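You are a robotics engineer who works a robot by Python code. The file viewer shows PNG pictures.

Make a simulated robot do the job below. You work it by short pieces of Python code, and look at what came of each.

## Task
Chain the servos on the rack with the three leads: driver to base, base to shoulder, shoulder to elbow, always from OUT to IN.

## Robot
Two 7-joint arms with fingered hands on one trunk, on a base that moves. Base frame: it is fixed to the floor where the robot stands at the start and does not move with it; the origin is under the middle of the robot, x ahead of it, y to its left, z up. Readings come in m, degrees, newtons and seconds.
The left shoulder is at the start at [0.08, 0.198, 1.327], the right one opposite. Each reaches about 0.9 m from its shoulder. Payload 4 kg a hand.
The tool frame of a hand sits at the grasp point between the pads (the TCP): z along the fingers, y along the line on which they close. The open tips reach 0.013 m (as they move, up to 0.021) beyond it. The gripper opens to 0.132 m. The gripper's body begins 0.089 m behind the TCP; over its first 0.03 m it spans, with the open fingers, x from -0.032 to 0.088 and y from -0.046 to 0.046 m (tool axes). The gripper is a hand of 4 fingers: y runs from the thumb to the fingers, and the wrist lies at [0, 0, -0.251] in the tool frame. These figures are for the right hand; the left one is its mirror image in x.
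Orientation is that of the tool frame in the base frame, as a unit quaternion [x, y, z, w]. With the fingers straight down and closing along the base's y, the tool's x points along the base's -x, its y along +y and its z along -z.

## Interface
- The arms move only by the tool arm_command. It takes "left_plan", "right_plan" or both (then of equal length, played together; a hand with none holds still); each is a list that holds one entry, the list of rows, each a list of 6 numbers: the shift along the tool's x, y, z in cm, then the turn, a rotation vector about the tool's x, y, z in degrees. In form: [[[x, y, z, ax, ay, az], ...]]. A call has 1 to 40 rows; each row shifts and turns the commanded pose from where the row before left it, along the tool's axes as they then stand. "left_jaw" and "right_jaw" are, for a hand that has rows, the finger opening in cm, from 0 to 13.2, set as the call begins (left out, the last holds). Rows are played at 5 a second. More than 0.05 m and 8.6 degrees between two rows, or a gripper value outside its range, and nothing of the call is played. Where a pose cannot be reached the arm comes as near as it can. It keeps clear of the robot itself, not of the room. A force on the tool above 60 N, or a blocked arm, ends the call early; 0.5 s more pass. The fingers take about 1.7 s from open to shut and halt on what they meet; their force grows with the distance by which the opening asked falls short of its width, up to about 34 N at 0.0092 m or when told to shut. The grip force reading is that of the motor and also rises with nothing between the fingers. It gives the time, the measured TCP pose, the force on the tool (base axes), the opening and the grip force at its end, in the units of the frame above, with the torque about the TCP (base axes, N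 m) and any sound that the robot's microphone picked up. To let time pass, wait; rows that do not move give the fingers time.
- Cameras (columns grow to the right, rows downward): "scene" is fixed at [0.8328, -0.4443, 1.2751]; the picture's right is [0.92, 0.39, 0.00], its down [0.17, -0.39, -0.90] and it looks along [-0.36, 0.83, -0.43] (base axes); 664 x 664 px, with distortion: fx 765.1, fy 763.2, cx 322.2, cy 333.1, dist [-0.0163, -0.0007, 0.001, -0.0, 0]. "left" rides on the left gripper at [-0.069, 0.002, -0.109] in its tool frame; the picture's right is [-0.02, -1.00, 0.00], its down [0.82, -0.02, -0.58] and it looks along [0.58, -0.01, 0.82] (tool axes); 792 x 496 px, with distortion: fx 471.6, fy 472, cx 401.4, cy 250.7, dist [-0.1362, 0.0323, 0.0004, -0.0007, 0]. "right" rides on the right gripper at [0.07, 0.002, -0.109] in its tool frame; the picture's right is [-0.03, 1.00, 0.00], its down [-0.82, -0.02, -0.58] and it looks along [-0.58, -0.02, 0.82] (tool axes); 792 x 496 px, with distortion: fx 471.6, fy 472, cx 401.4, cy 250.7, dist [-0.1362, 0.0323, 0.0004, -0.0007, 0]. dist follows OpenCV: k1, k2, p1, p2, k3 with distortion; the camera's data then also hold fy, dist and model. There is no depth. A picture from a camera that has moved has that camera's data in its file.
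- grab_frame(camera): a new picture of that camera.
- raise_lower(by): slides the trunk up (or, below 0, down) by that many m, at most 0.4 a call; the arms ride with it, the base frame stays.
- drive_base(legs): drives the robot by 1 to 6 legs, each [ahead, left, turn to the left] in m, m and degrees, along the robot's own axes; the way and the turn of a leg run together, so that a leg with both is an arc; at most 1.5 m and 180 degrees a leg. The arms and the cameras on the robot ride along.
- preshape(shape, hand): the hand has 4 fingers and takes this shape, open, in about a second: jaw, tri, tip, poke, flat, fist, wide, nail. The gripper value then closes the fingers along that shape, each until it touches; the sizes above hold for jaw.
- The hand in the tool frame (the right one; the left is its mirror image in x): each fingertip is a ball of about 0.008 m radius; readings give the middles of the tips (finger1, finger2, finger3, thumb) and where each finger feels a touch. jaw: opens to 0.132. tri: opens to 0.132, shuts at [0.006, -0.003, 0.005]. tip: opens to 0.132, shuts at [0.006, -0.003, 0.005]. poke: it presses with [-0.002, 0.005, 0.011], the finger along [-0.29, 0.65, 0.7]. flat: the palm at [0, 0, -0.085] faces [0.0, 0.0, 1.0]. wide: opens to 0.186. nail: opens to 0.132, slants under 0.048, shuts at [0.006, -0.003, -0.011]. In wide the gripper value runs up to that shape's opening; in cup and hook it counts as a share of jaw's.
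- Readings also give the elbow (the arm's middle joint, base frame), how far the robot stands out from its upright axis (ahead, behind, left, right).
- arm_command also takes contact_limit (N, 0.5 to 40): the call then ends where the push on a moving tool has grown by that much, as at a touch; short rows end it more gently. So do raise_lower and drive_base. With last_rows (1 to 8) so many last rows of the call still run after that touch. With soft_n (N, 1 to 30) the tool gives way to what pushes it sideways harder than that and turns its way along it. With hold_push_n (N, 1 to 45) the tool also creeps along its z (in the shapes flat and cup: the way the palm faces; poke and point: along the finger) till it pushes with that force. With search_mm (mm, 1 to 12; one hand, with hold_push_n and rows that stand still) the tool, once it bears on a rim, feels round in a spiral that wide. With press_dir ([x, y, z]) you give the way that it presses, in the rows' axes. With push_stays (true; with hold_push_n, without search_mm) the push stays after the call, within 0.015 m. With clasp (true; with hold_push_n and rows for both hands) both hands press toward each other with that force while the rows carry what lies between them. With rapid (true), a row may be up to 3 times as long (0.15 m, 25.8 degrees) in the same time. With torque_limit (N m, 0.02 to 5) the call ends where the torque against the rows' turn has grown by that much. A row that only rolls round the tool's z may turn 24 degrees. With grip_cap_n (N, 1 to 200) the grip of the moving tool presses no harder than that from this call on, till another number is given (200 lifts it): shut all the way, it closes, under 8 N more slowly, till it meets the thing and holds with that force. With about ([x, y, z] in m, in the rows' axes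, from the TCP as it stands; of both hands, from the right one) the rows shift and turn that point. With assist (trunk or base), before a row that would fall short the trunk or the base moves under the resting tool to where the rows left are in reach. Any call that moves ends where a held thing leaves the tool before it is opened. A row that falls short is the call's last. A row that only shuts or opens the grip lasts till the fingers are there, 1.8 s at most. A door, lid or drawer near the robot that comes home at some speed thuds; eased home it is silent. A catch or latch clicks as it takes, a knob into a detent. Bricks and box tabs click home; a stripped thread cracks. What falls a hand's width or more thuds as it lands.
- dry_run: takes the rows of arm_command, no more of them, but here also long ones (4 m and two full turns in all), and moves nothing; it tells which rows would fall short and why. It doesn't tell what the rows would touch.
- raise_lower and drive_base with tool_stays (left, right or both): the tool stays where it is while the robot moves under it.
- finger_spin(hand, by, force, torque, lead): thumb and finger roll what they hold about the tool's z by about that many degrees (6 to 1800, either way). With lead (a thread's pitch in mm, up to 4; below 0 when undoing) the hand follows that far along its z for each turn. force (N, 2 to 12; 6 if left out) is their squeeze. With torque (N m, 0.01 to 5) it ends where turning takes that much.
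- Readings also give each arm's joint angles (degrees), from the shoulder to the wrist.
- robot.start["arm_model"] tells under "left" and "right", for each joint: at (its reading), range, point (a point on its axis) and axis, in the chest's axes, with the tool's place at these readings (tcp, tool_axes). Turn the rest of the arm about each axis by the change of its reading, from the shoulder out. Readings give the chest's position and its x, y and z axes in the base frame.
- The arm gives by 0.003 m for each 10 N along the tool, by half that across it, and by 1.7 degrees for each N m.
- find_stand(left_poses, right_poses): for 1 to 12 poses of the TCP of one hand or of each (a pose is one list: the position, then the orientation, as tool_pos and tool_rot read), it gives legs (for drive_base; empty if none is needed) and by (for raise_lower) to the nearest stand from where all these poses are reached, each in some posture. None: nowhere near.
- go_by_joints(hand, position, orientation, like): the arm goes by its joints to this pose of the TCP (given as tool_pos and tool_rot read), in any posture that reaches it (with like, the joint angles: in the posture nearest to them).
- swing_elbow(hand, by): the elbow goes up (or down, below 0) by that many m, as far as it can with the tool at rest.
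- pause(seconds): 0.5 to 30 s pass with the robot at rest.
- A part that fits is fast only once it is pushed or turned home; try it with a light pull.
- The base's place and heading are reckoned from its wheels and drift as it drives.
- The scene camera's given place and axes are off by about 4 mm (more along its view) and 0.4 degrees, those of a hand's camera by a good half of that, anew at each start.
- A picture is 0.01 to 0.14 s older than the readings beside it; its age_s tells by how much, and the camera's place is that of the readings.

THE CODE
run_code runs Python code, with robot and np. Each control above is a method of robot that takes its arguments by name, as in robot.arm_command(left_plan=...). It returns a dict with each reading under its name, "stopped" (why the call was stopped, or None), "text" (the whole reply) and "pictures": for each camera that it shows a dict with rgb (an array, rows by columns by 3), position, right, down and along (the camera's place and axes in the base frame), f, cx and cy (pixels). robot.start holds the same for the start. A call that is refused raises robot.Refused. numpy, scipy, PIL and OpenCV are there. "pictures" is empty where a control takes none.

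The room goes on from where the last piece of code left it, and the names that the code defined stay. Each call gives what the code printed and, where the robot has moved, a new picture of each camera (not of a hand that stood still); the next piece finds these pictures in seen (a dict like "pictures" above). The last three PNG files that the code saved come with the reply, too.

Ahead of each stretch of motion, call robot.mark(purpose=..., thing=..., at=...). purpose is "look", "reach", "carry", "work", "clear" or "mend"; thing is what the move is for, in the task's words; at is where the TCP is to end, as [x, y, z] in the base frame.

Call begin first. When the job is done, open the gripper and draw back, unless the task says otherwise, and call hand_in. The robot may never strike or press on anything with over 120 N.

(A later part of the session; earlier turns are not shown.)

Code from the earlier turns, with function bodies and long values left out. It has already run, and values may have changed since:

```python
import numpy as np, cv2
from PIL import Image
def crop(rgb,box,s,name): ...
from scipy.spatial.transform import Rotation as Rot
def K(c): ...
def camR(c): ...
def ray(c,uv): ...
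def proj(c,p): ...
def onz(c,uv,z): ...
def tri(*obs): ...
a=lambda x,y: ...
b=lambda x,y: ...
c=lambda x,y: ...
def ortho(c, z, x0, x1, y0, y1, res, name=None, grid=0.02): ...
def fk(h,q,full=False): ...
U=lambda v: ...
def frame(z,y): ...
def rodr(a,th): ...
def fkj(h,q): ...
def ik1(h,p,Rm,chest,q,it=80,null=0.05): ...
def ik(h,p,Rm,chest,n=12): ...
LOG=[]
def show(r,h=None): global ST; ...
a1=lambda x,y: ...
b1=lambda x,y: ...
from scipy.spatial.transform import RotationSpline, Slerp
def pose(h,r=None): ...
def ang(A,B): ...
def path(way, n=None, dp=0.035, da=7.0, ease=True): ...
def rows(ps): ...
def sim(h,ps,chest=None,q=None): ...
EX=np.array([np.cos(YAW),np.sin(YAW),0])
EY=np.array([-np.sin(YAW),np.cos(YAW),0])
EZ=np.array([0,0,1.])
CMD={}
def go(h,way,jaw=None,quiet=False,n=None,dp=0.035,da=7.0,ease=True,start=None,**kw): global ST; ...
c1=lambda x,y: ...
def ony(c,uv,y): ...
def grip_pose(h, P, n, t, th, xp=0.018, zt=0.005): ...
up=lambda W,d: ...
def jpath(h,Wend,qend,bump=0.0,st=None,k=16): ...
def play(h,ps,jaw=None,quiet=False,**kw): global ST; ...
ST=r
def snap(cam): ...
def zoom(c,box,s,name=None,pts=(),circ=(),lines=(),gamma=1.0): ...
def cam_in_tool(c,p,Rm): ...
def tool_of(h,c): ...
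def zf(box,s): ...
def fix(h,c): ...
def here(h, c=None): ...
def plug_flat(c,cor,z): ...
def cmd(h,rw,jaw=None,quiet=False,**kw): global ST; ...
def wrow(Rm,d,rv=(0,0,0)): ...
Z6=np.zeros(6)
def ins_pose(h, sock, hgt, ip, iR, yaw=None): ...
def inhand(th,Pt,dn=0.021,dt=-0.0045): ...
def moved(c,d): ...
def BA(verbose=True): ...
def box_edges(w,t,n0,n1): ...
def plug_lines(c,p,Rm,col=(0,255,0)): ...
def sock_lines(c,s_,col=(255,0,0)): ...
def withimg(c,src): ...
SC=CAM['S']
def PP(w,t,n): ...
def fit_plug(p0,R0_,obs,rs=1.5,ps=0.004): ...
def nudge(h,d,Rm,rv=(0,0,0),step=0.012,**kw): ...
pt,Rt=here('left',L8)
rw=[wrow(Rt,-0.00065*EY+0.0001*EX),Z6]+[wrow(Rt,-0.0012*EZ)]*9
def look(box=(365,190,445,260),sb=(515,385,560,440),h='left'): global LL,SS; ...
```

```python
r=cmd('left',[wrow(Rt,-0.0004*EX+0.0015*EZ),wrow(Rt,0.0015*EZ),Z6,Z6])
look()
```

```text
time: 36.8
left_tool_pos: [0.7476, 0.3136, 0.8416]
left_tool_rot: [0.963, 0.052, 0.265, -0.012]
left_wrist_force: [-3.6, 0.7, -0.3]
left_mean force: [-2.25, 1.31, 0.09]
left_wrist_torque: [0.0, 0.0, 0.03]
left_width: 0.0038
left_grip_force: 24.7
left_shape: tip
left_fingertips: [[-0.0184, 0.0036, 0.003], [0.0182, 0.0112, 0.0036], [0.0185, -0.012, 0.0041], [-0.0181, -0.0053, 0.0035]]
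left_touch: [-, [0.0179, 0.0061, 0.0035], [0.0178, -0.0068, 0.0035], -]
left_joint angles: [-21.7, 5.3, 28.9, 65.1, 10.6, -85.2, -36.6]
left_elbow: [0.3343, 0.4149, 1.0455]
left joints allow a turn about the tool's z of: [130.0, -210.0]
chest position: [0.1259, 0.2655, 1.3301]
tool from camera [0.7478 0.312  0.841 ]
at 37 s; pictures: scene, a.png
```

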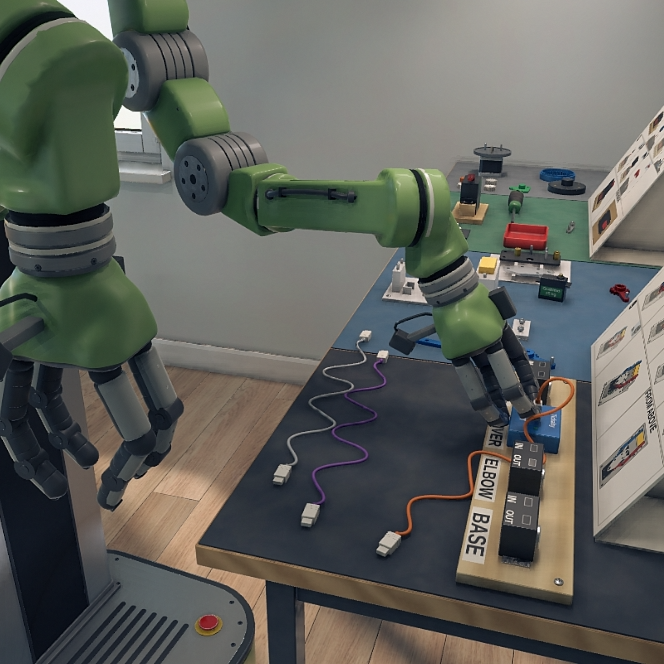

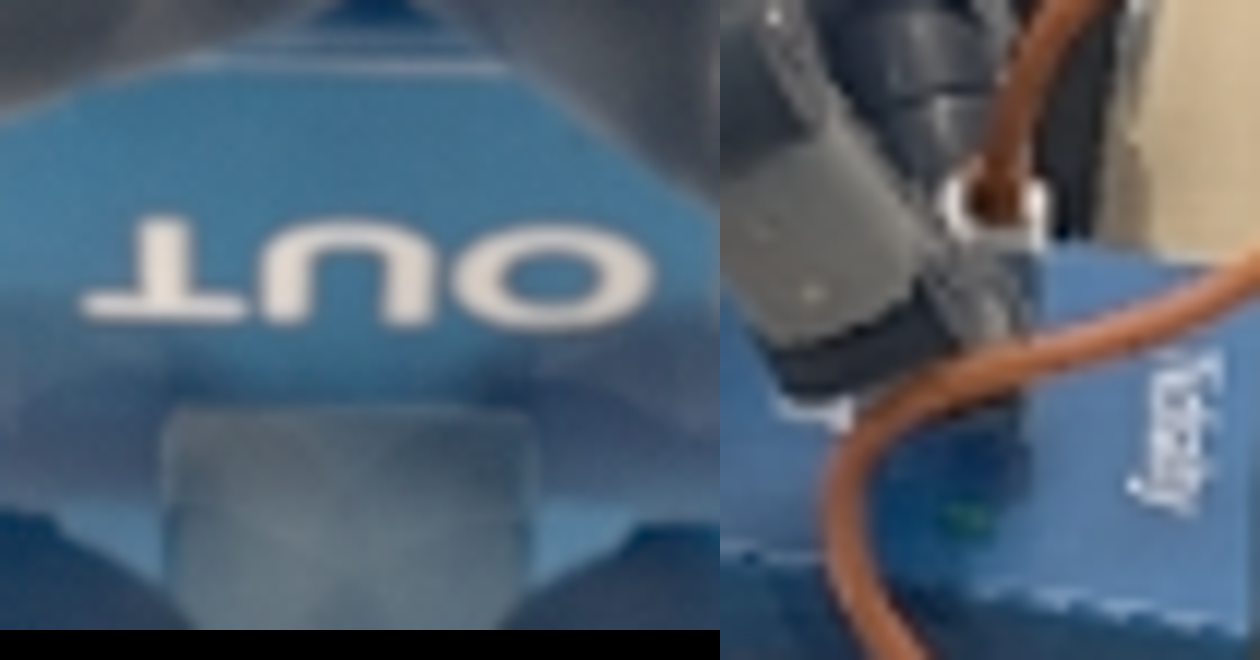

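```python
r=cmd('left',[wrow(Rt,-0.0003*EX+0.002*EZ),Z6,Z6])
look()
```

```text
time: 37.6
left_tool_pos: [0.7484, 0.313, 0.8423]
left_tool_rot: [0.963, 0.05, 0.264, -0.01]
left_wrist_force: [-1.7, -0.2, -0.2]
left_mean force: [-1.82, -0.24, -0.24]
left_wrist_torque: [-0.02, 0.08, -0.02]
left_width: 0.0038
left_grip_force: 25.3
left_shape: tip
left_fingertips: [[-0.0184, 0.0036, 0.003], [0.0182, 0.0112, 0.0036], [0.0185, -0.012, 0.0041], [-0.0181, -0.0053, 0.0035]]
left_touch: [-, [0.018, 0.0064, 0.0044], [0.0185, -0.0068, 0.0031], -]
left_joint angles: [-21.6, 5.2, 29.1, 65.2, 10.9, -85.6, -36.6]
left_elbow: [0.3343, 0.4149, 1.0455]
left joints allow a turn about the tool's z of: [130.0, -210.0]
chest position: [0.1259, 0.2664, 1.3305]
tool from camera [0.7472 0.3127 0.8428]
at 38 s; pictures: scene, a.png
```

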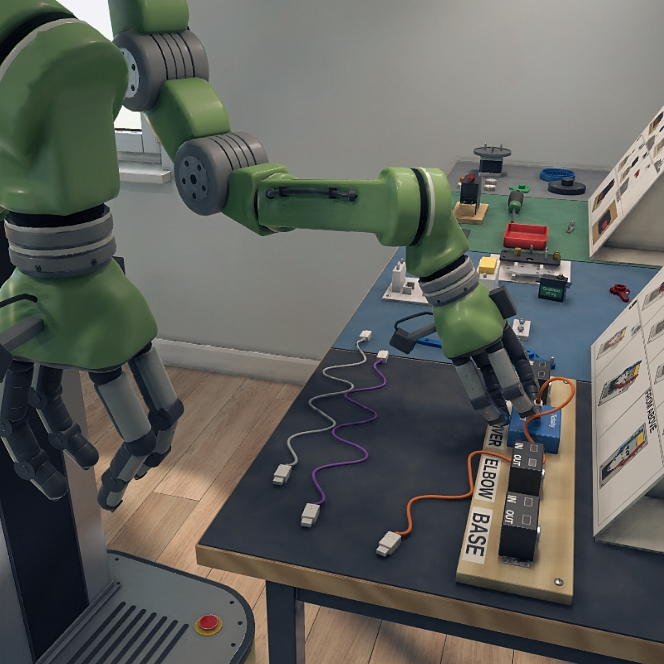

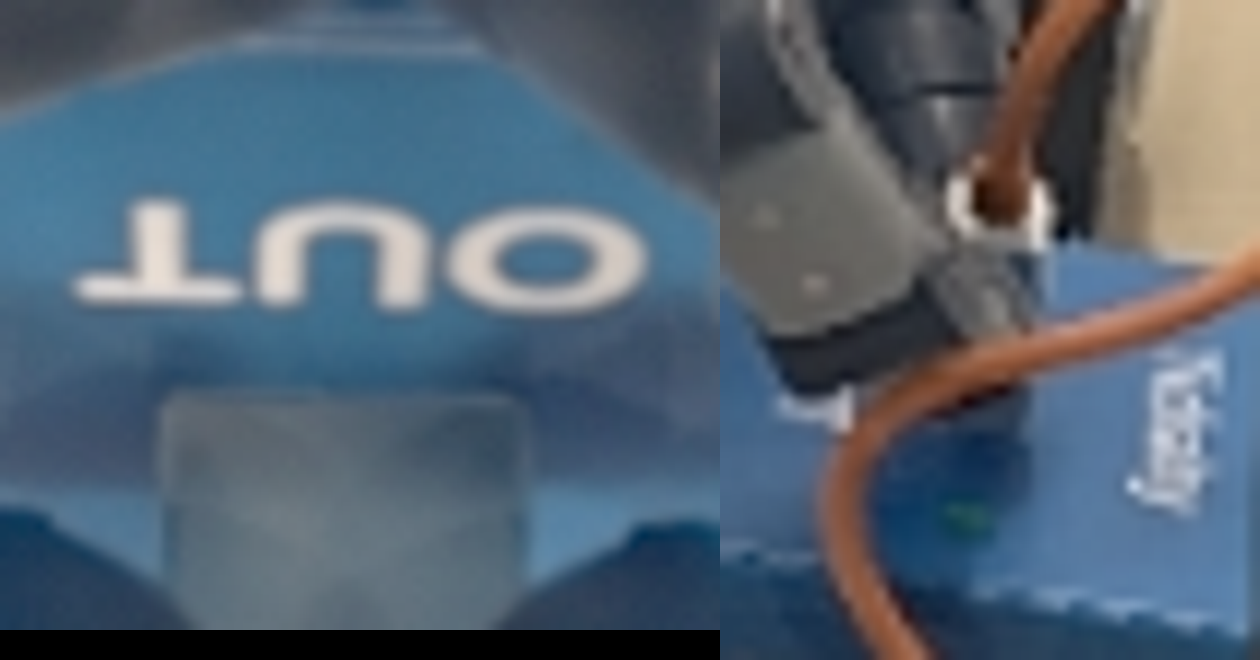

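```python
r=cmd('left',[wrow(Rt,0.001*EZ)]*3+[Z6,Z6],contact_limit=3)
look()
```

```text
time: 38.7
left_tool_pos: [0.7478, 0.3124, 0.843]
left_tool_rot: [0.963, 0.051, 0.265, -0.009]
left_wrist_force: [-0.6, -0.4, -0.6]
left_wrist_torque: [-0.03, 0.14, 0.01]
left_width: 0.0038
left_grip_force: 25.2
left_shape: tip
left_fingertips: [[-0.0184, 0.0036, 0.003], [0.0182, 0.0112, 0.0036], [0.0185, -0.012, 0.0041], [-0.0181, -0.0053, 0.0035]]
left_touch: [-, [0.0179, 0.0062, 0.004], [0.018, -0.0069, 0.0036], -]
left_joint angles: [-21.6, 5.2, 29.2, 65.2, 10.9, -85.6, -36.6]
left_elbow: [0.3343, 0.4149, 1.0455]
left joints allow a turn about the tool's z of: [130.0, -210.0]
chest position: [0.1258, 0.2665, 1.3306]
stopped in row 3 (left hand): the force on the tool changed by as much as was asked; the commanded pose now lies on the row's line, as far along as the tool got
tool from camera [0.7472 0.3127 0.8434]
at 39 s; pictures: scene, a.png
```

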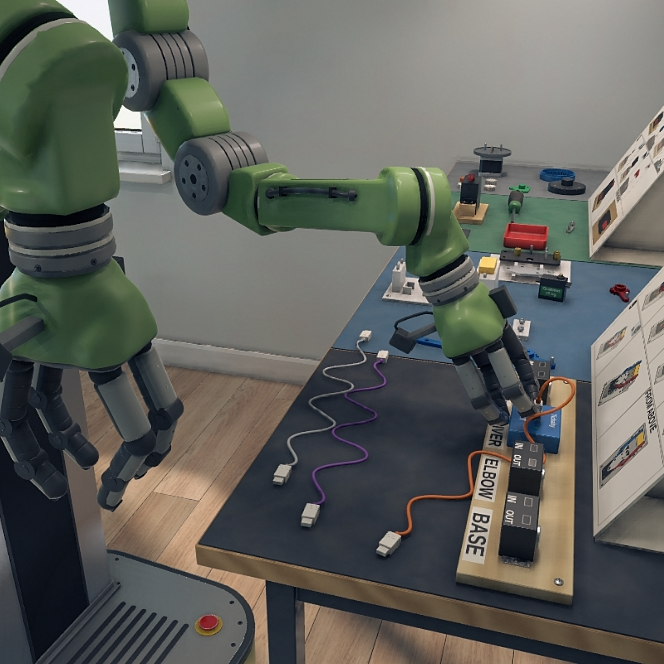

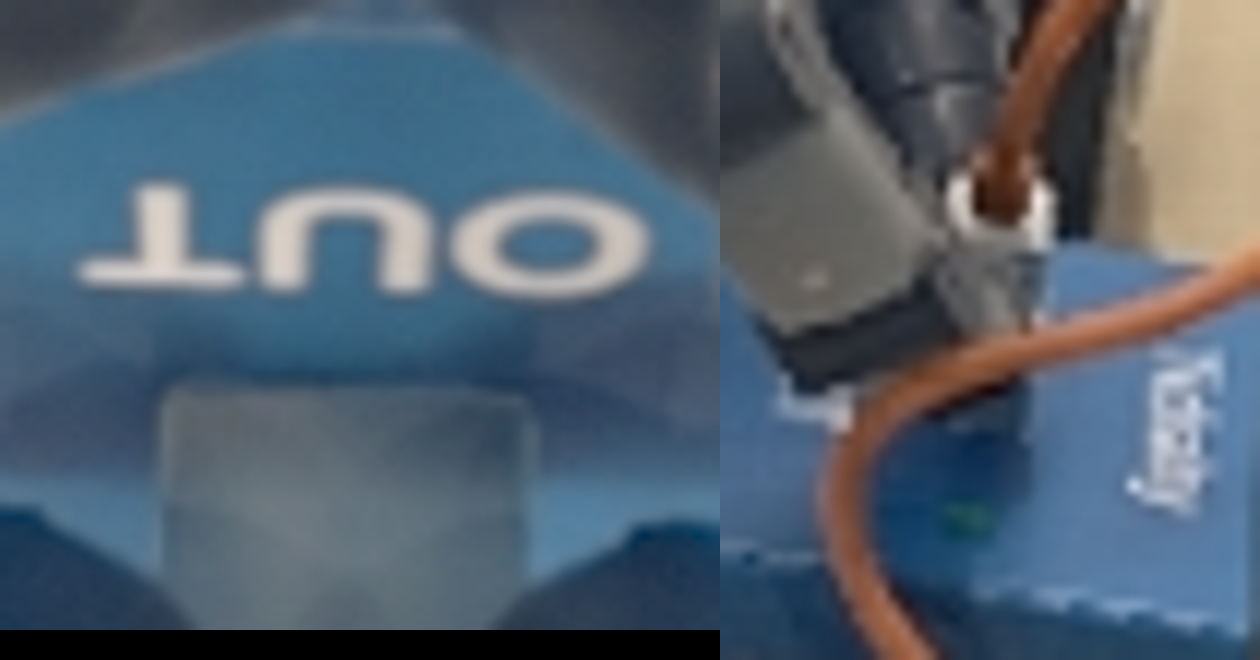

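```python
robot.mark(purpose='clear',thing='plug in driver OUT',at=list(map(float,pose('left')[0])))
r=cmd('left',[Z6],jaw=2.6)
look(box=(365,190,445,320))
zoom(SS,(365,515,425,575),14,'b.png')
```

```text
time: 39.8
left_tool_pos: [0.7474, 0.3122, 0.8435]
left_tool_rot: [0.963, 0.051, 0.265, -0.011]
left_wrist_force: [-1.8, 1.4, 0.3]
left_mean force: [-1.29, 0.27, -0.92]
left_wrist_torque: [0.03, 0.05, -0.07]
left_width: 0.0277
left_grip_force: 0.0
left_shape: tip
left_fingertips: [[-0.018, 0.0204, 0.0048], [0.0175, 0.0223, 0.0061], [0.0187, -0.0227, 0.005], [-0.0188, -0.0219, 0.0051]]
left_touch: [[-0.0133, 0.0198, 0.0134], -, -, -]
left_joint angles: [-21.7, 5.0, 29.2, 65.5, 10.8, -85.5, -36.7]
left_elbow: [0.3307, 0.4127, 1.0429]
left joints allow a turn about the tool's z of: [130.0, -210.0]
chest position: [0.1264, 0.2673, 1.331]
tool from camera [0.7462 0.3129 0.8427]
at 40 s; pictures: scene, left, a.png, b.png
```

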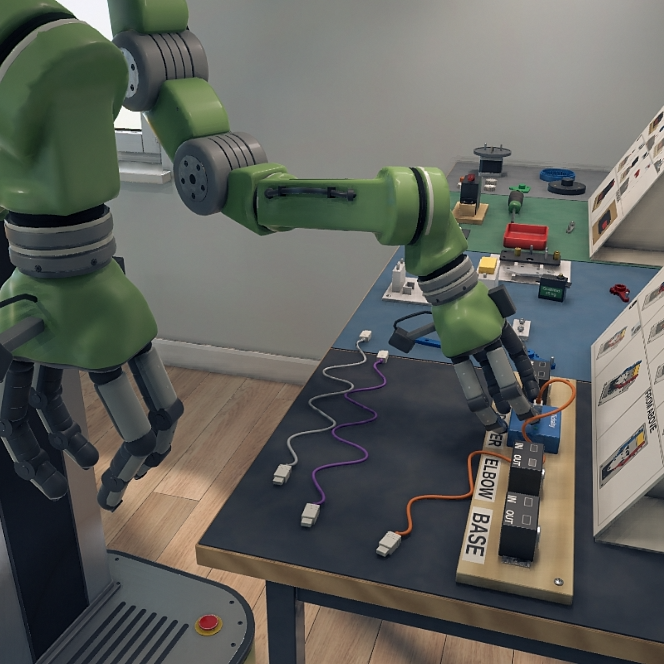

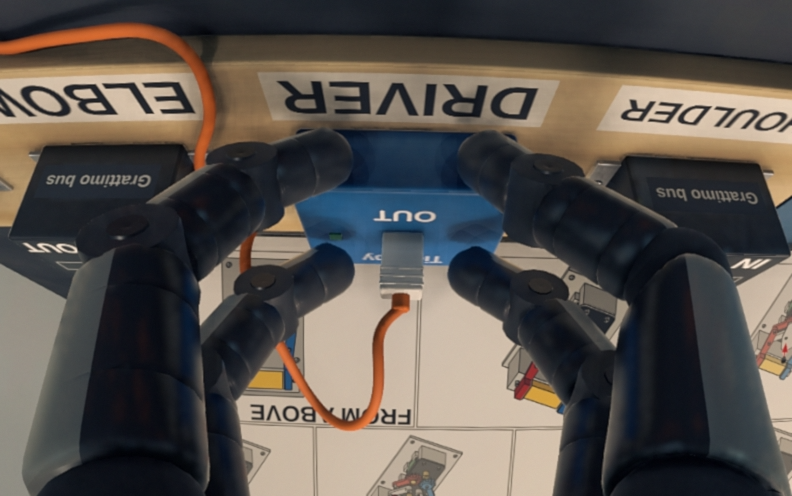

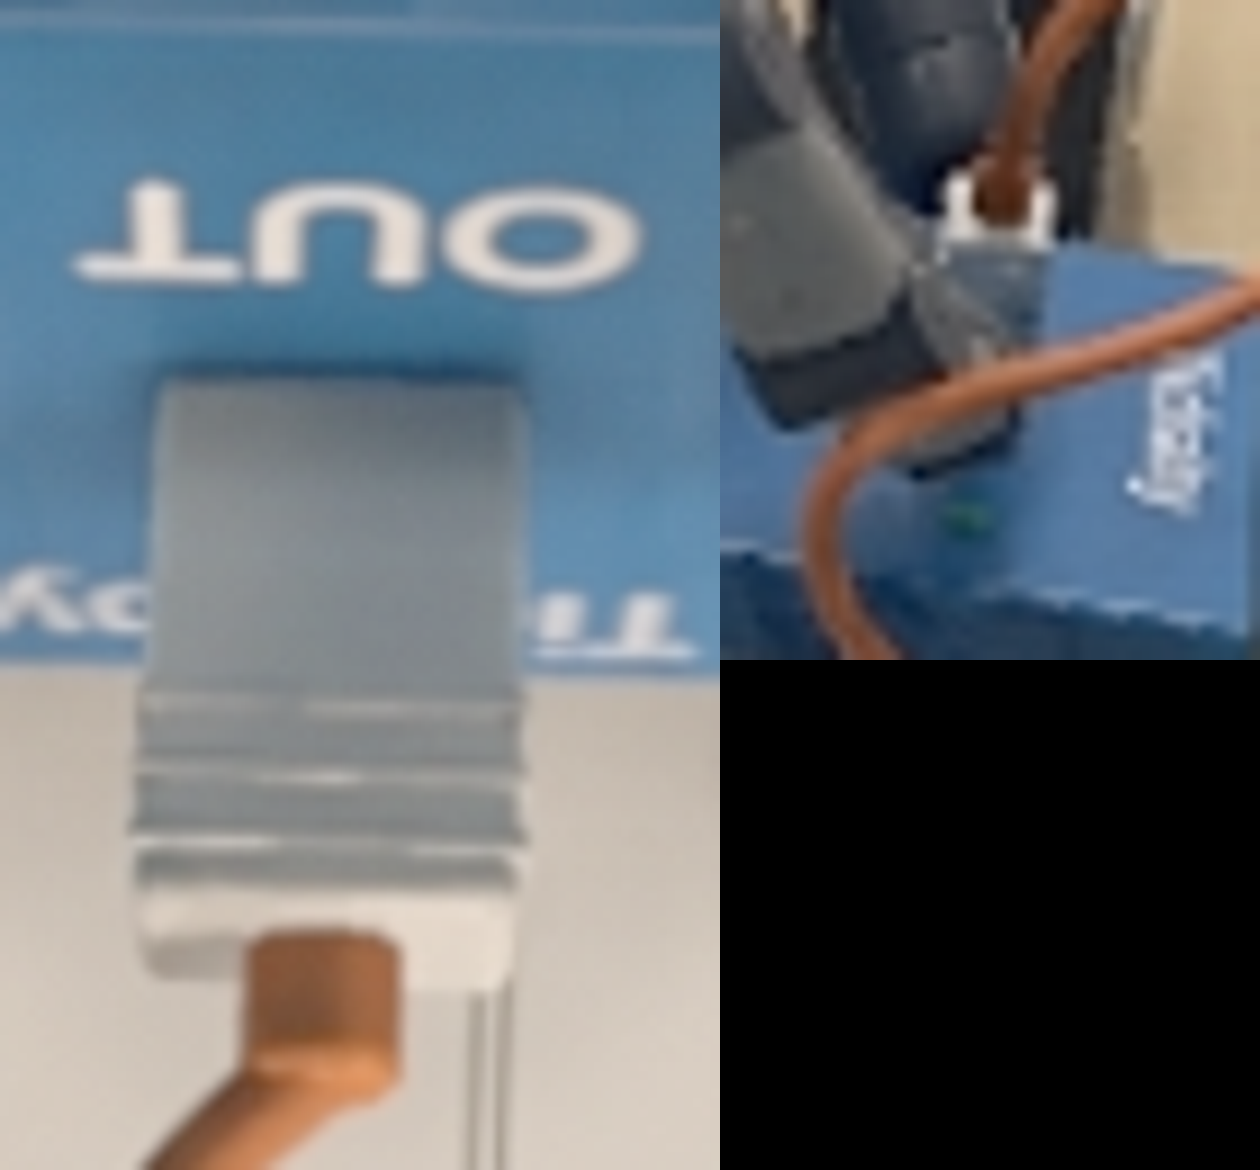

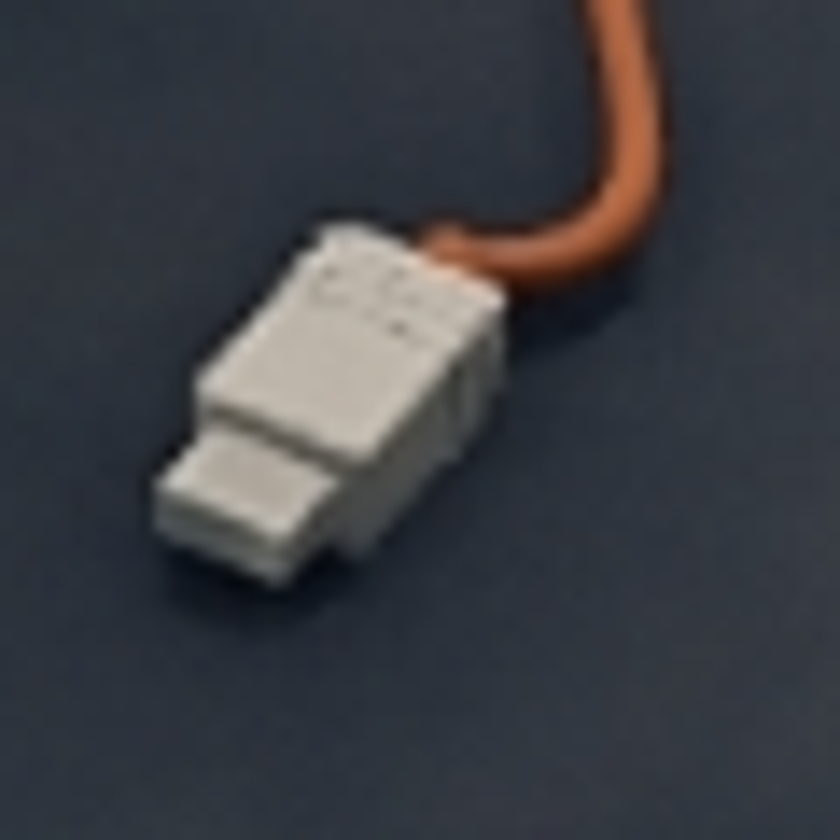

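```python
z2=zf((365,515),14)
ZT=0.8085
pc,n=plug_flat(SC,[z2(*u) for u in [(195,388),(365,465),(508,298),(335,220)]],ZT+0.001)
G2=grip_pose('left',np.r_[pc[:2],ZT+0.001]-0.003*n,n,EZ,60)
st=here('left',LL)
back=(st[0]-0.02*EX+0.02*EZ,st[1]);w2=(st[0]-0.055*EX+0.065*EZ,Slerp([0,1],Rot.from_matrix([st[1],G2[1]]))(0.08).as_matrix())
w3=(G2[0]-0.03*n+0.085*EZ,Slerp([0,1],Rot.from_matrix([st[1],G2[1]]))(0.85).as_matrix())
ps=path([st,back,w2,w3,up(G2,0.02)]);print(len(ps));print(sim('left',ps).round(0)[::3])
for p_,R_ in ps[::2]: print(p_.round(3),'block',(p_+R_@[0.053,0,-0.104]).round(3),'cam',(p_+R_@[-0.09,0,-0.12]).round(3))
print(robot.dry_run(left_plan=[rows(ps)])['text'])
```

```text
plug centre [0.6753 0.0945 0.8095] yaw -99.9 W 13.03 L 19.37
20
[[ -21.    4.   32.   63.   11.  -84.  -37.    0.]
 [ -23.  -11.   54.   65.   21. -101.  -27.    0.]
 [ -19.   -5.   62.   49.   38. -110.  -12.    0.]
 [ -18.    6.   58.   38.   54. -114.    4.    0.]
 [ -17.   17.   45.   35.   67. -113.   16.    0.]
 [ -17.   27.   28.   38.   79. -108.   26.    0.]
 [ -17.   40.    3.   33.   88.  -92.   16.    0.]]
[0.746 0.313 0.843] block [0.739 0.313 0.959] cam [0.608 0.3   0.9  ]
[0.719 0.31  0.871] block [0.713 0.312 0.988] cam [0.582 0.296 0.931]
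[0.69  0.304 0.908] block [0.699 0.321 1.024] cam [0.564 0.284 0.988]
[0.687 0.286 0.91 ] block [0.71  0.32  1.019] cam [0.578 0.264 1.01 ]
[0.685 0.257 0.911] block [0.719 0.309 1.01 ] cam [0.595 0.238 1.03 ]
[0.684 0.221 0.912] block [0.724 0.292 0.996] cam [0.615 0.211 1.045]
[0.683 0.184 0.912] block [0.725 0.27  0.979] cam [0.636 0.185 1.055]
[0.682 0.148 0.913] block [0.721 0.247 0.96 ] cam [0.656 0.166 1.059]
[0.68  0.118 0.911] block [0.712 0.227 0.938] cam [0.673 0.155 1.056]
[0.676 0.097 0.859] block [0.698 0.211 0.869] cam [0.683 0.151 0.999]
every row is in reach
left fingertips at the last pose, as now bent (base frame): [[0.696, 0.076, 0.861], [0.7, 0.092, 0.83], [0.657, 0.101, 0.83], [0.655, 0.082, 0.862]]
at 40 s; pictures: scene
```

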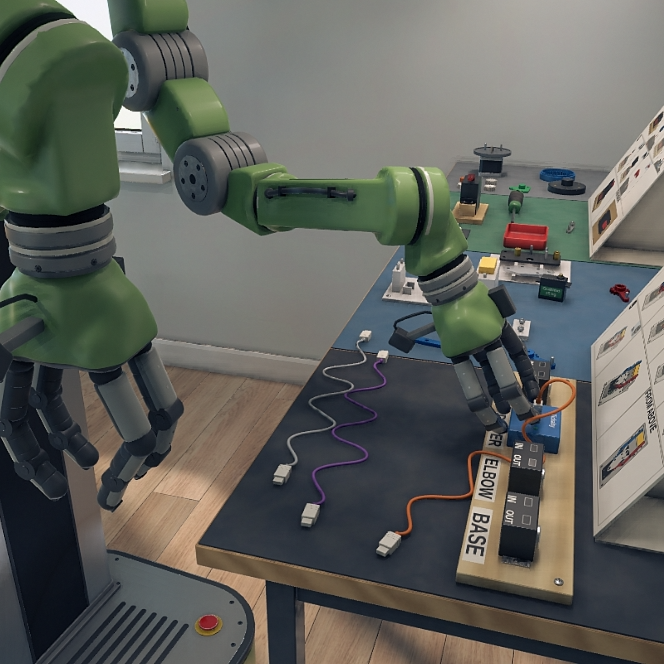

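```python
robot.mark(purpose='reach',thing='other plug of the orange lead',at=list(map(float,G2[0])))
r=play('left',ps)
LL=snap('left')['pictures']['left']
zoom(LL,(360,215,440,335),9,'b.png')
```

```text
time: 44.1
left_tool_pos: [0.678, 0.0919, 0.8481]
left_tool_rot: [0.663, 0.557, -0.383, 0.322]
left_wrist_force: [0.5, -0.2, -0.2]
left_wrist_torque: [-0.01, 0.03, -0.01]
left_width: 0.0267
left_grip_force: 0.1
left_shape: tip
left_fingertips: [[-0.0182, 0.0215, 0.006], [0.0178, 0.0215, 0.0052], [0.0184, -0.0201, 0.0048], [-0.0193, -0.0207, 0.0049]]
left_joint angles: [-17.4, 44.6, 5.3, 16.5, 89.3, -86.0, 7.2]
left_elbow: [0.4587, 0.3873, 1.1314]
left joints allow a turn about the tool's z of: [180.0, -170.0]
chest position: [0.1266, 0.2655, 1.3302]
stopped: None err mm [ 3.  -1.   0.5] deg 0.08
at 44 s; pictures: scene, left, b.png
```

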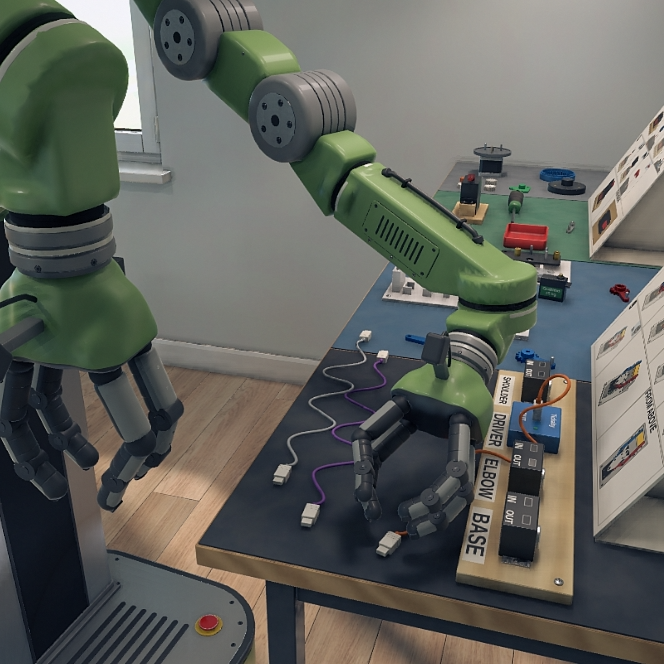

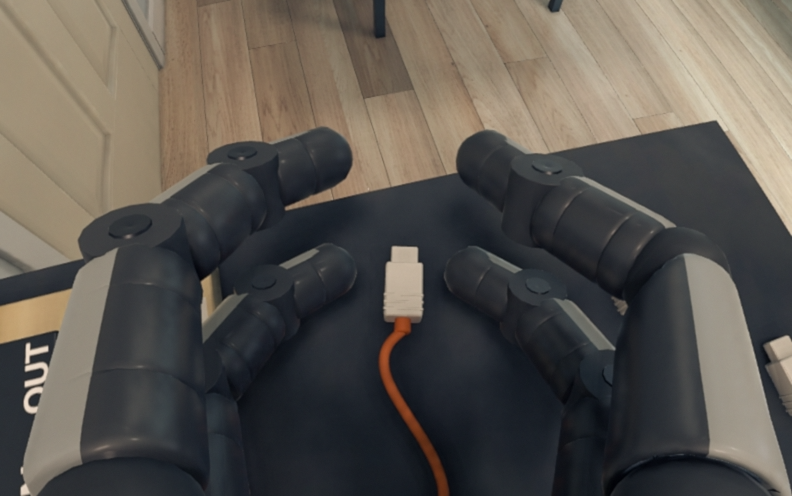

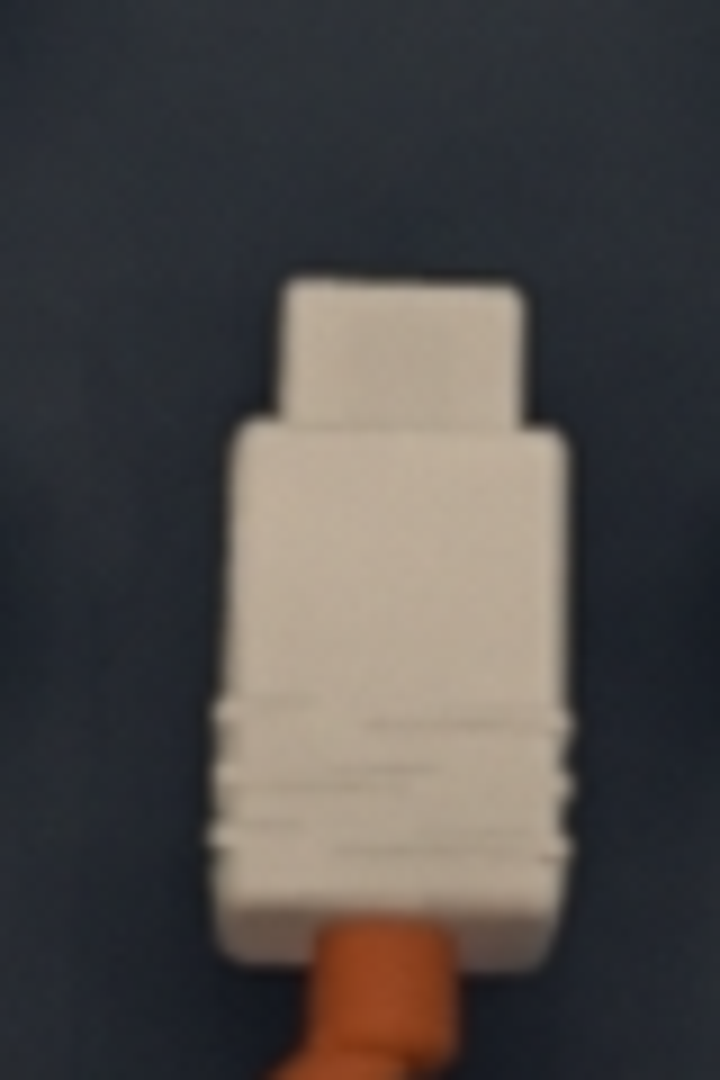

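```python
def descend_grip(h,c,cor,th=60,back=0.003,cap=14,xp=0.018,close=True):
    pc,n=plug_flat(c,cor,ZT)
    G=grip_pose(h,np.r_[pc[:2],ZT+0.001]-back*n,n,EZ,th,xp=xp)
    st=here(h,c);print('delta mm',((G[0]-st[0])*1000).round(1),round(ang(G[1],st[1]),2))
    ps=[st,up(G,0.010)]+[up(G,d) for d in (0.005,0.002,0.0,-0.0015,-0.003,-0.0045)]
    r=play(h,ps,contact_limit=3,quiet=True)
    print(r[h+'_tool_pos'],r.get(h+'_touch'),r[h+'_wrist_force'])
    return G,pc,n
z_=zf((360,215),9)
G2,pc,n=descend_grip('left',LL,[z_(*u) for u in [(235,418),(570,428),(567,905),(214,895)]])
LL=snap('left')['pictures']['left']
zoom(LL,(360,205,440,325),9,'b.png')
```

```text
plug centre [0.676  0.0955 0.8085] yaw -100.7 W 13.22 L 19.49
delta mm [ -1.5   2.  -19.9] 0.86
stopped: None err mm [ 0.6  0.1 14.7] deg 0.34
[0.6763, 0.094, 0.8378] None [0.1, 0.0, 0.5]
at 45 s; pictures: scene, left, b.png
```

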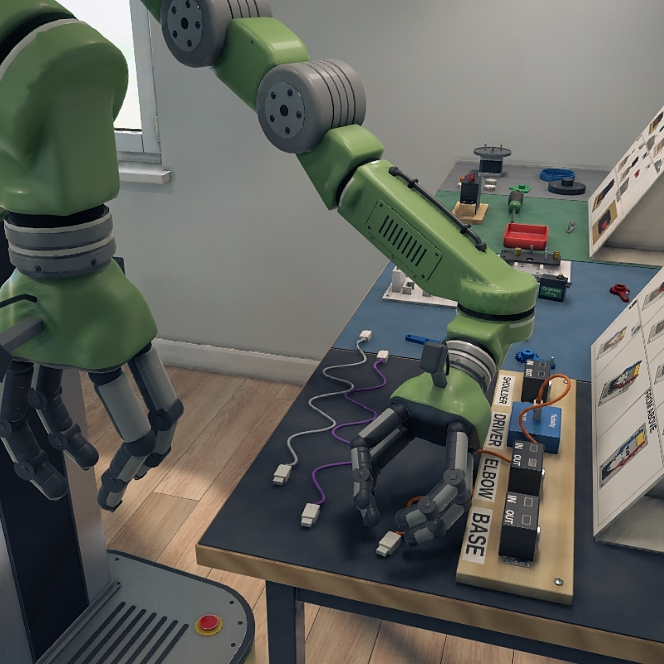

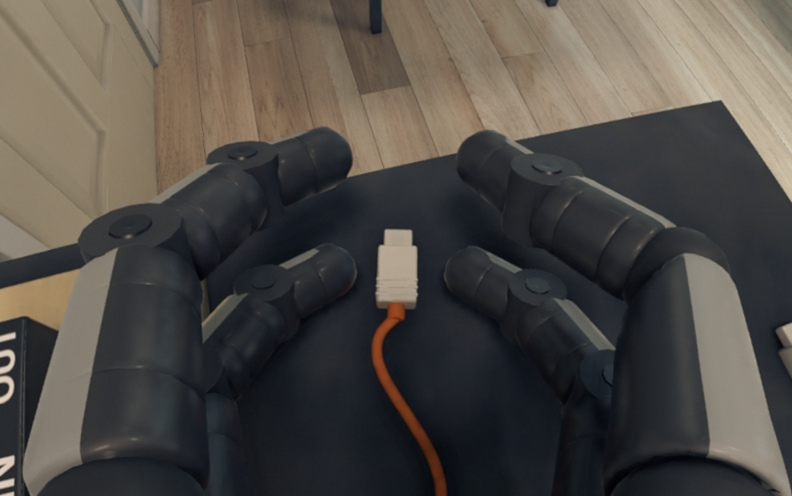

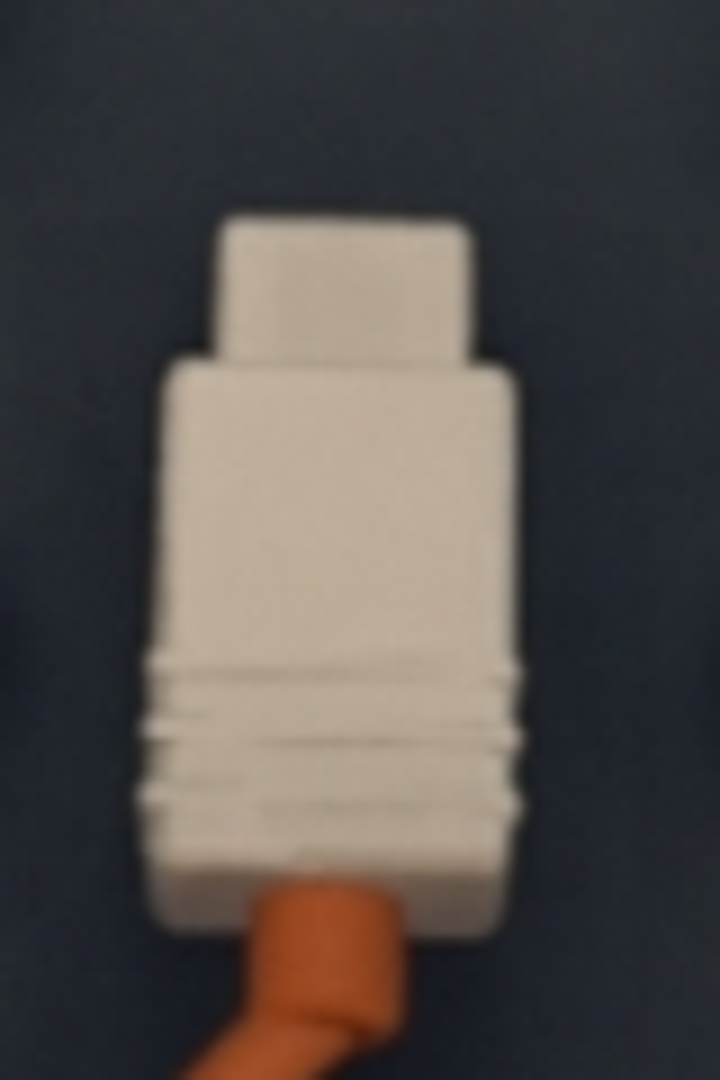

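```python
print(ST['text'])
pt,Rt=here('left',LL);print(pt)
print(robot.dry_run(left_plan=[[list(map(float,wrow(Rt,-0.004*EZ)))]*4])['text'])
print(ik('left',G2[0],G2[1],ST['chest position'],n=8))
```

```text
time: 45.1
left_tool_pos: [0.6763, 0.094, 0.8378]
left_tool_rot: [0.666, 0.555, -0.383, 0.32]
left_wrist_force: [0.1, 0.0, 0.5]
left_wrist_torque: [0.02, 0.0, 0.01]
left_width: 0.0267
left_grip_force: 0.1
left_shape: tip
left_fingertips: [[-0.0182, 0.0215, 0.006], [0.0178, 0.0215, 0.0052], [0.0184, -0.0201, 0.0048], [-0.0193, -0.0207, 0.0049]]
left_joint angles: [-17.3, 52.3, -3.8, 13.2, 89.7, -84.0, 1.7]
left_elbow: [0.4728, 0.3844, 1.1422]
left hand out of reach, approached as far as the arm can: row 2 (row 2: the arm is stretched; short by 0.007 m and 0.0 degrees)
right_tool_pos: [0.5294, -0.1023, 0.9715]
right_tool_rot: [0.744, -0.668, 0.0, 0.001]
right_wrist_force: [-0.6, -1.2, -0.1]
right_wrist_torque: [0.0, 0.01, 0.0]
right_width: 0.0238
right_grip_force: 0.0
right_shape: tip
right_fingertips: [[0.0183, 0.0201, 0.005], [-0.0181, 0.0191, 0.0045], [-0.0184, -0.0187, 0.0046], [0.0185, -0.0196, 0.0047]]
right_joint angles: [28.3, -31.9, 89.9, 57.0, 115.4, 153.1, -98.7]
right_elbow: [0.2677, 0.0342, 1.1272]
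left joints allow a turn about the tool's z of: [180.0, -170.0]
trunk travel left (down, up): [-0.74, 0.1]
robot x, y, heading: [0.1248, 0.2663, 0.2]
stands out: [0.641, 0.275, 0.281, 0.467]
chest position: [0.1278, 0.2654, 1.3294]
chest axes: [[1.0, 0.0037, -0.0024], [-0.0037, 1.0, 0.0009], [0.0024, -0.0009, 1.0]]
[0.6769 0.0943 0.838 ]
left hand would fall short: row 3 (row 3: the arm is stretched; short by 0.006 m and 0.0 degrees; the last pose is in reach with the trunk moved by -0.15 m; with assist the robot looks for a place from which the rows are in reach)
left fingertips at the last pose, as now bent (base frame): [[0.694, 0.077, 0.836], [0.697, 0.096, 0.806], [0.656, 0.103, 0.806], [0.652, 0.085, 0.838]]
[]
at 45 s; pictures: scene
```

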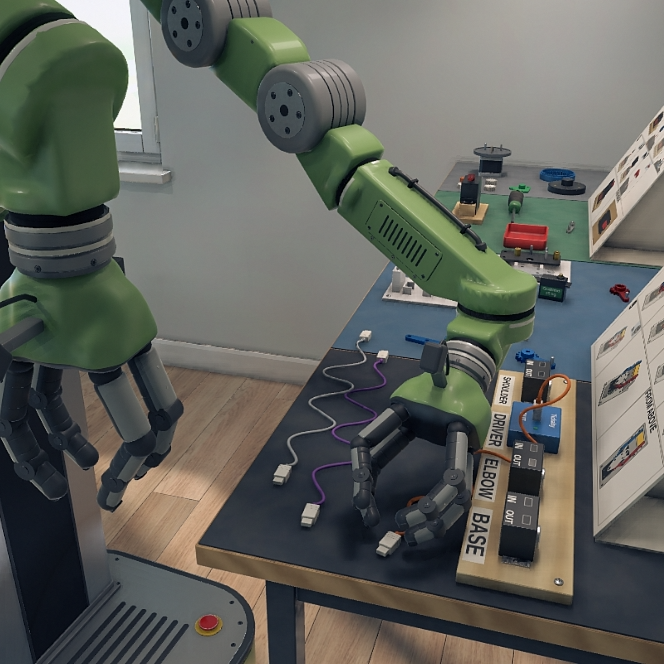

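```python
r=robot.raise_lower(by=-0.04,tool_stays='left');show(r,'left');CMD['left']=None;CMD['right']=None
LL=snap('left')['pictures']['left']
zoom(LL,(360,205,440,325),9,'b.png')
```

```text
time: 47.2
left_tool_pos: [0.6768, 0.0948, 0.8379]
left_tool_rot: [0.666, 0.555, -0.383, 0.319]
left_wrist_force: [0.1, -0.2, 0.0]
left_wrist_torque: [-0.01, 0.02, -0.01]
left_width: 0.0267
left_grip_force: 0.0
left_shape: tip
left_fingertips: [[-0.0182, 0.0215, 0.006], [0.0178, 0.0215, 0.0052], [0.0184, -0.0201, 0.0048], [-0.0193, -0.0207, 0.0049]]
left_joint angles: [-17.2, 51.4, -1.3, 11.2, 89.7, -83.9, 1.3]
left_elbow: [0.4726, 0.3795, 1.1454]
chest position: [0.1279, 0.2654, 1.3293]
at 47 s; pictures: scene, right, b.png
```

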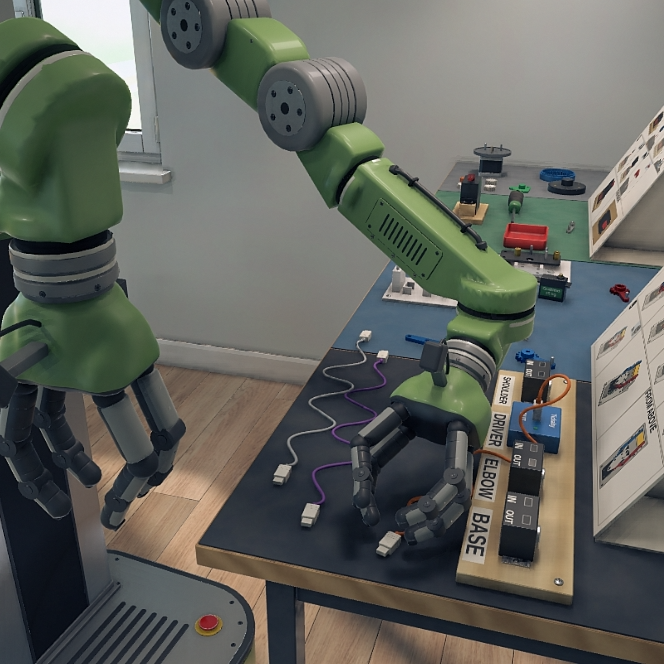

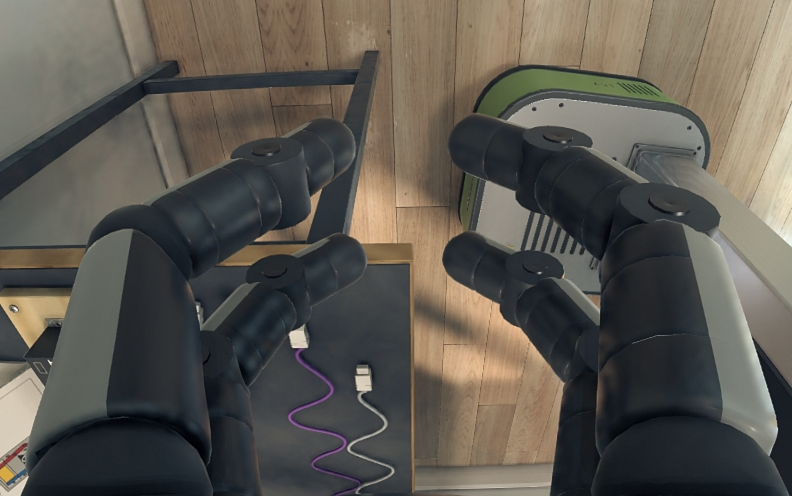

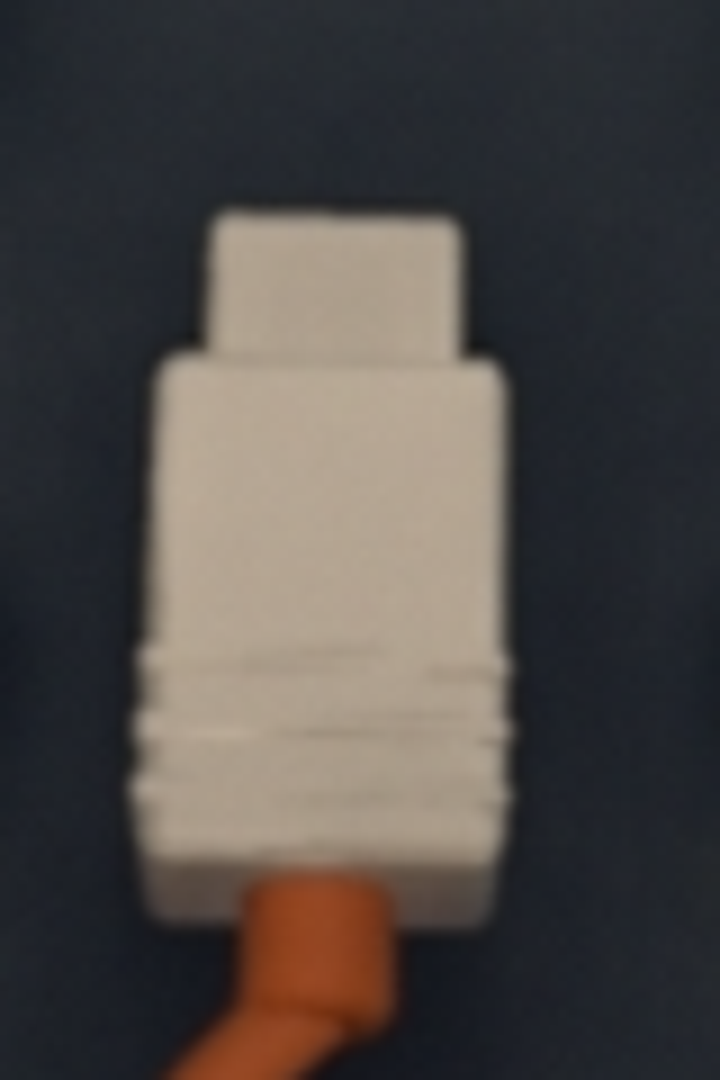

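```python
print(ST['text'])
pt,Rt=here('left',LL);print(pt)
print(robot.dry_run(left_plan=[[list(map(float,wrow(Rt,-0.004*EZ)))]*4])['text'])
```

```text
time: 47.2
left_tool_pos: [0.6768, 0.0948, 0.8379]
left_tool_rot: [0.666, 0.555, -0.383, 0.319]
left_wrist_force: [0.1, -0.2, 0.0]
left_wrist_torque: [-0.01, 0.02, -0.01]
left_width: 0.0267
left_grip_force: 0.0
left_shape: tip
left_fingertips: [[-0.0182, 0.0215, 0.006], [0.0178, 0.0215, 0.0052], [0.0184, -0.0201, 0.0048], [-0.0193, -0.0207, 0.0049]]
left_joint angles: [-17.2, 51.4, -1.3, 11.2, 89.7, -83.9, 1.3]
left_elbow: [0.4726, 0.3795, 1.1454]
right_tool_pos: [0.5296, -0.1039, 0.9556]
right_tool_rot: [0.744, -0.668, 0.0, 0.001]
right_wrist_force: [0.4, 0.0, -0.9]
right_wrist_torque: [0.01, 0.0, -0.02]
right_width: 0.0238
right_grip_force: 0.2
right_shape: tip
right_fingertips: [[0.0183, 0.0201, 0.005], [-0.0181, 0.0191, 0.0045], [-0.0184, -0.0187, 0.0046], [0.0185, -0.0196, 0.0047]]
right_joint angles: [28.2, -30.1, 83.9, 60.9, 115.9, 152.7, -98.2]
right_elbow: [0.2665, 0.0345, 1.1144]
right hand out of reach, approached as far as the arm can: row 1
trunk travel left (down, up): [-0.739, 0.101]
robot x, y, heading: [0.1248, 0.2662, 0.2]
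stands out: [0.641, 0.275, 0.281, 0.467]
chest position: [0.1279, 0.2654, 1.3293]
chest axes: [[1.0, 0.0037, -0.0025], [-0.0037, 1.0, 0.001], [0.0025, -0.001, 1.0]]
[0.6757 0.0947 0.8372]
left hand would fall short: row 2, 4 (row 2: the arm is stretched; short by 0.003 m and 0.0 degrees; the last pose is in reach with the trunk moved by -0.15 m; with assist the robot looks for a place from which the rows are in reach)
left fingertips at the last pose, as now bent (base frame): [[0.693, 0.077, 0.836], [0.697, 0.095, 0.805], [0.656, 0.103, 0.805], [0.652, 0.085, 0.837]]
at 47 s; pictures: scene
```

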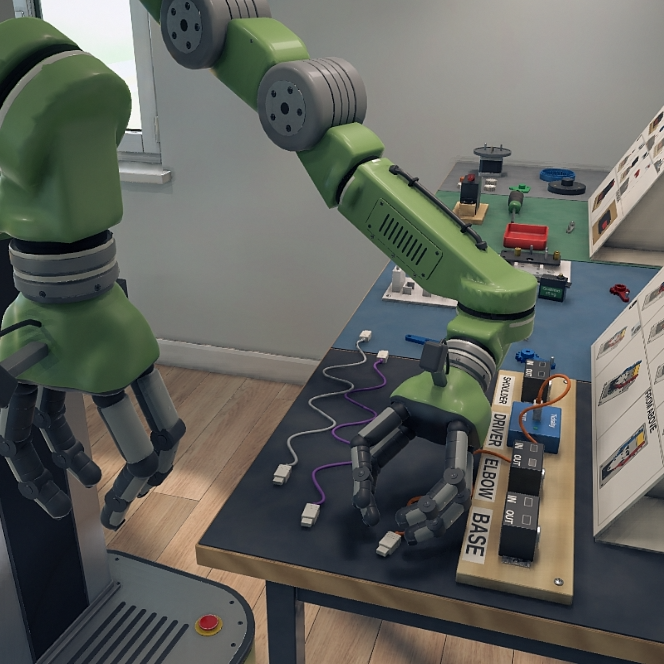

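```python
pr,Rr=pose('right')
for d in ([0,0,0],[0,0,-0.03],[0,0,0.03],[0.04,0,0],[0,-0.04,0]):
    print(d,robot.dry_run(right_plan=[[list(map(float,wrow(Rr,d)))]])['text'].split('\n')[0])
print([ (l['time'],l['chest position'][2],l['trunk travel left (down, up)']) for l in LOG])
```

```text
[0, 0, 0] every row is in reach
[0, 0, -0.03] every row is in reach
[0, 0, 0.03] every row is in reach
[0.04, 0, 0] every row is in reach
[0, -0.04, 0] every row is in reach
[(2.7, 1.3276, [-0.737, 0.103]), (3.6, 1.3281, [-0.737, 0.103]), (4.5, 1.3281, [-0.737, 0.103]), (8.1, 1.3241, [-0.737, 0.103]), (16.8, 1.3302, [-0.737, 0.103]), (18.4, 1.3302, [-0.74, 0.1]), (19.8, 1.3301, [-0.74, 0.1]), (21.2, 1.3302, [-0.74, 0.1]), (22.8, 1.3302, [-0.74, 0.1]), (27.2, 1.3302, [-0.74, 0.1]), (28.5, 1.3302, [-0.74, 0.1]), (30.0, 1.3301, [-0.74, 0.1]), (32.5, 1.33, [-0.74, 0.1]), (34.4, 1.3315, [-0.74, 0.1]), (35.9, 1.33, [-0.74, 0.1]), (36.8, 1.3301, [-0.74, 0.1]), (37.6, 1.3305, [-0.74, 0.1]), (38.7, 1.3306, [-0.74, 0.1]), (39.8, 1.331, [-0.74, 0.1]), (44.1, 1.3302, [-0.74, 0.1]), (45.1, 1.3294, [-0.74, 0.1]), (47.2, 1.3293, [-0.739, 0.101])]
at 47 s; pictures: scene
```

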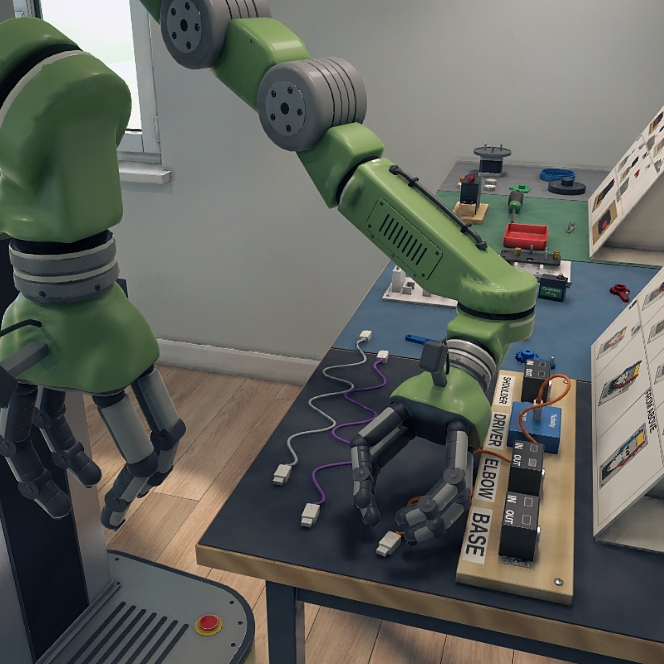

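```python
r=robot.raise_lower(by=-0.013,contact_limit=3);show(r)
LL=snap('left')['pictures']['left']
zoom(LL,(360,205,440,325),9,'b.png')
```

```text
time: 48.9
left_tool_pos: [0.677, 0.0945, 0.8281]
left_tool_rot: [0.666, 0.555, -0.383, 0.319]
left_wrist_force: [0.6, 0.0, -0.2]
left_wrist_torque: [0.01, -0.01, 0.0]
left_width: 0.0268
left_grip_force: 0.0
left_shape: tip
left_fingertips: [[-0.0182, 0.0215, 0.006], [0.0178, 0.0215, 0.0052], [0.0184, -0.0201, 0.0048], [-0.0193, -0.0207, 0.0049]]
left_joint angles: [-17.1, 53.7, -6.3, 14.2, 89.6, -84.1, 1.6]
left_elbow: [0.4729, 0.3814, 1.1319]
right_tool_pos: [0.5302, -0.1039, 0.9447]
right_tool_rot: [0.744, -0.668, 0.0, 0.001]
right_wrist_force: [0.5, -0.2, 0.3]
right_wrist_torque: [0.0, 0.03, 0.0]
right_width: 0.0238
right_grip_force: 0.0
right_shape: tip
right_fingertips: [[0.0183, 0.0201, 0.005], [-0.0181, 0.0191, 0.0045], [-0.0184, -0.0187, 0.0046], [0.0185, -0.0196, 0.0047]]
right_joint angles: [28.2, -29.5, 82.8, 61.5, 115.8, 152.7, -98.3]
right_elbow: [0.268, 0.0346, 1.1032]
trunk travel left (down, up): [-0.729, 0.111]
robot x, y, heading: [0.1248, 0.2663, 0.2]
stands out: [0.642, 0.275, 0.281, 0.467]
chest position: [0.1276, 0.266, 1.3189]
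chest axes: [[1.0, 0.0037, -0.0027], [-0.0037, 1.0, 0.001], [0.0027, -0.001, 1.0]]
stopped: the force on the tool changed by as much as was asked; the commanded pose is now the measured one
at 49 s; pictures: scene, right, left, b.png
```

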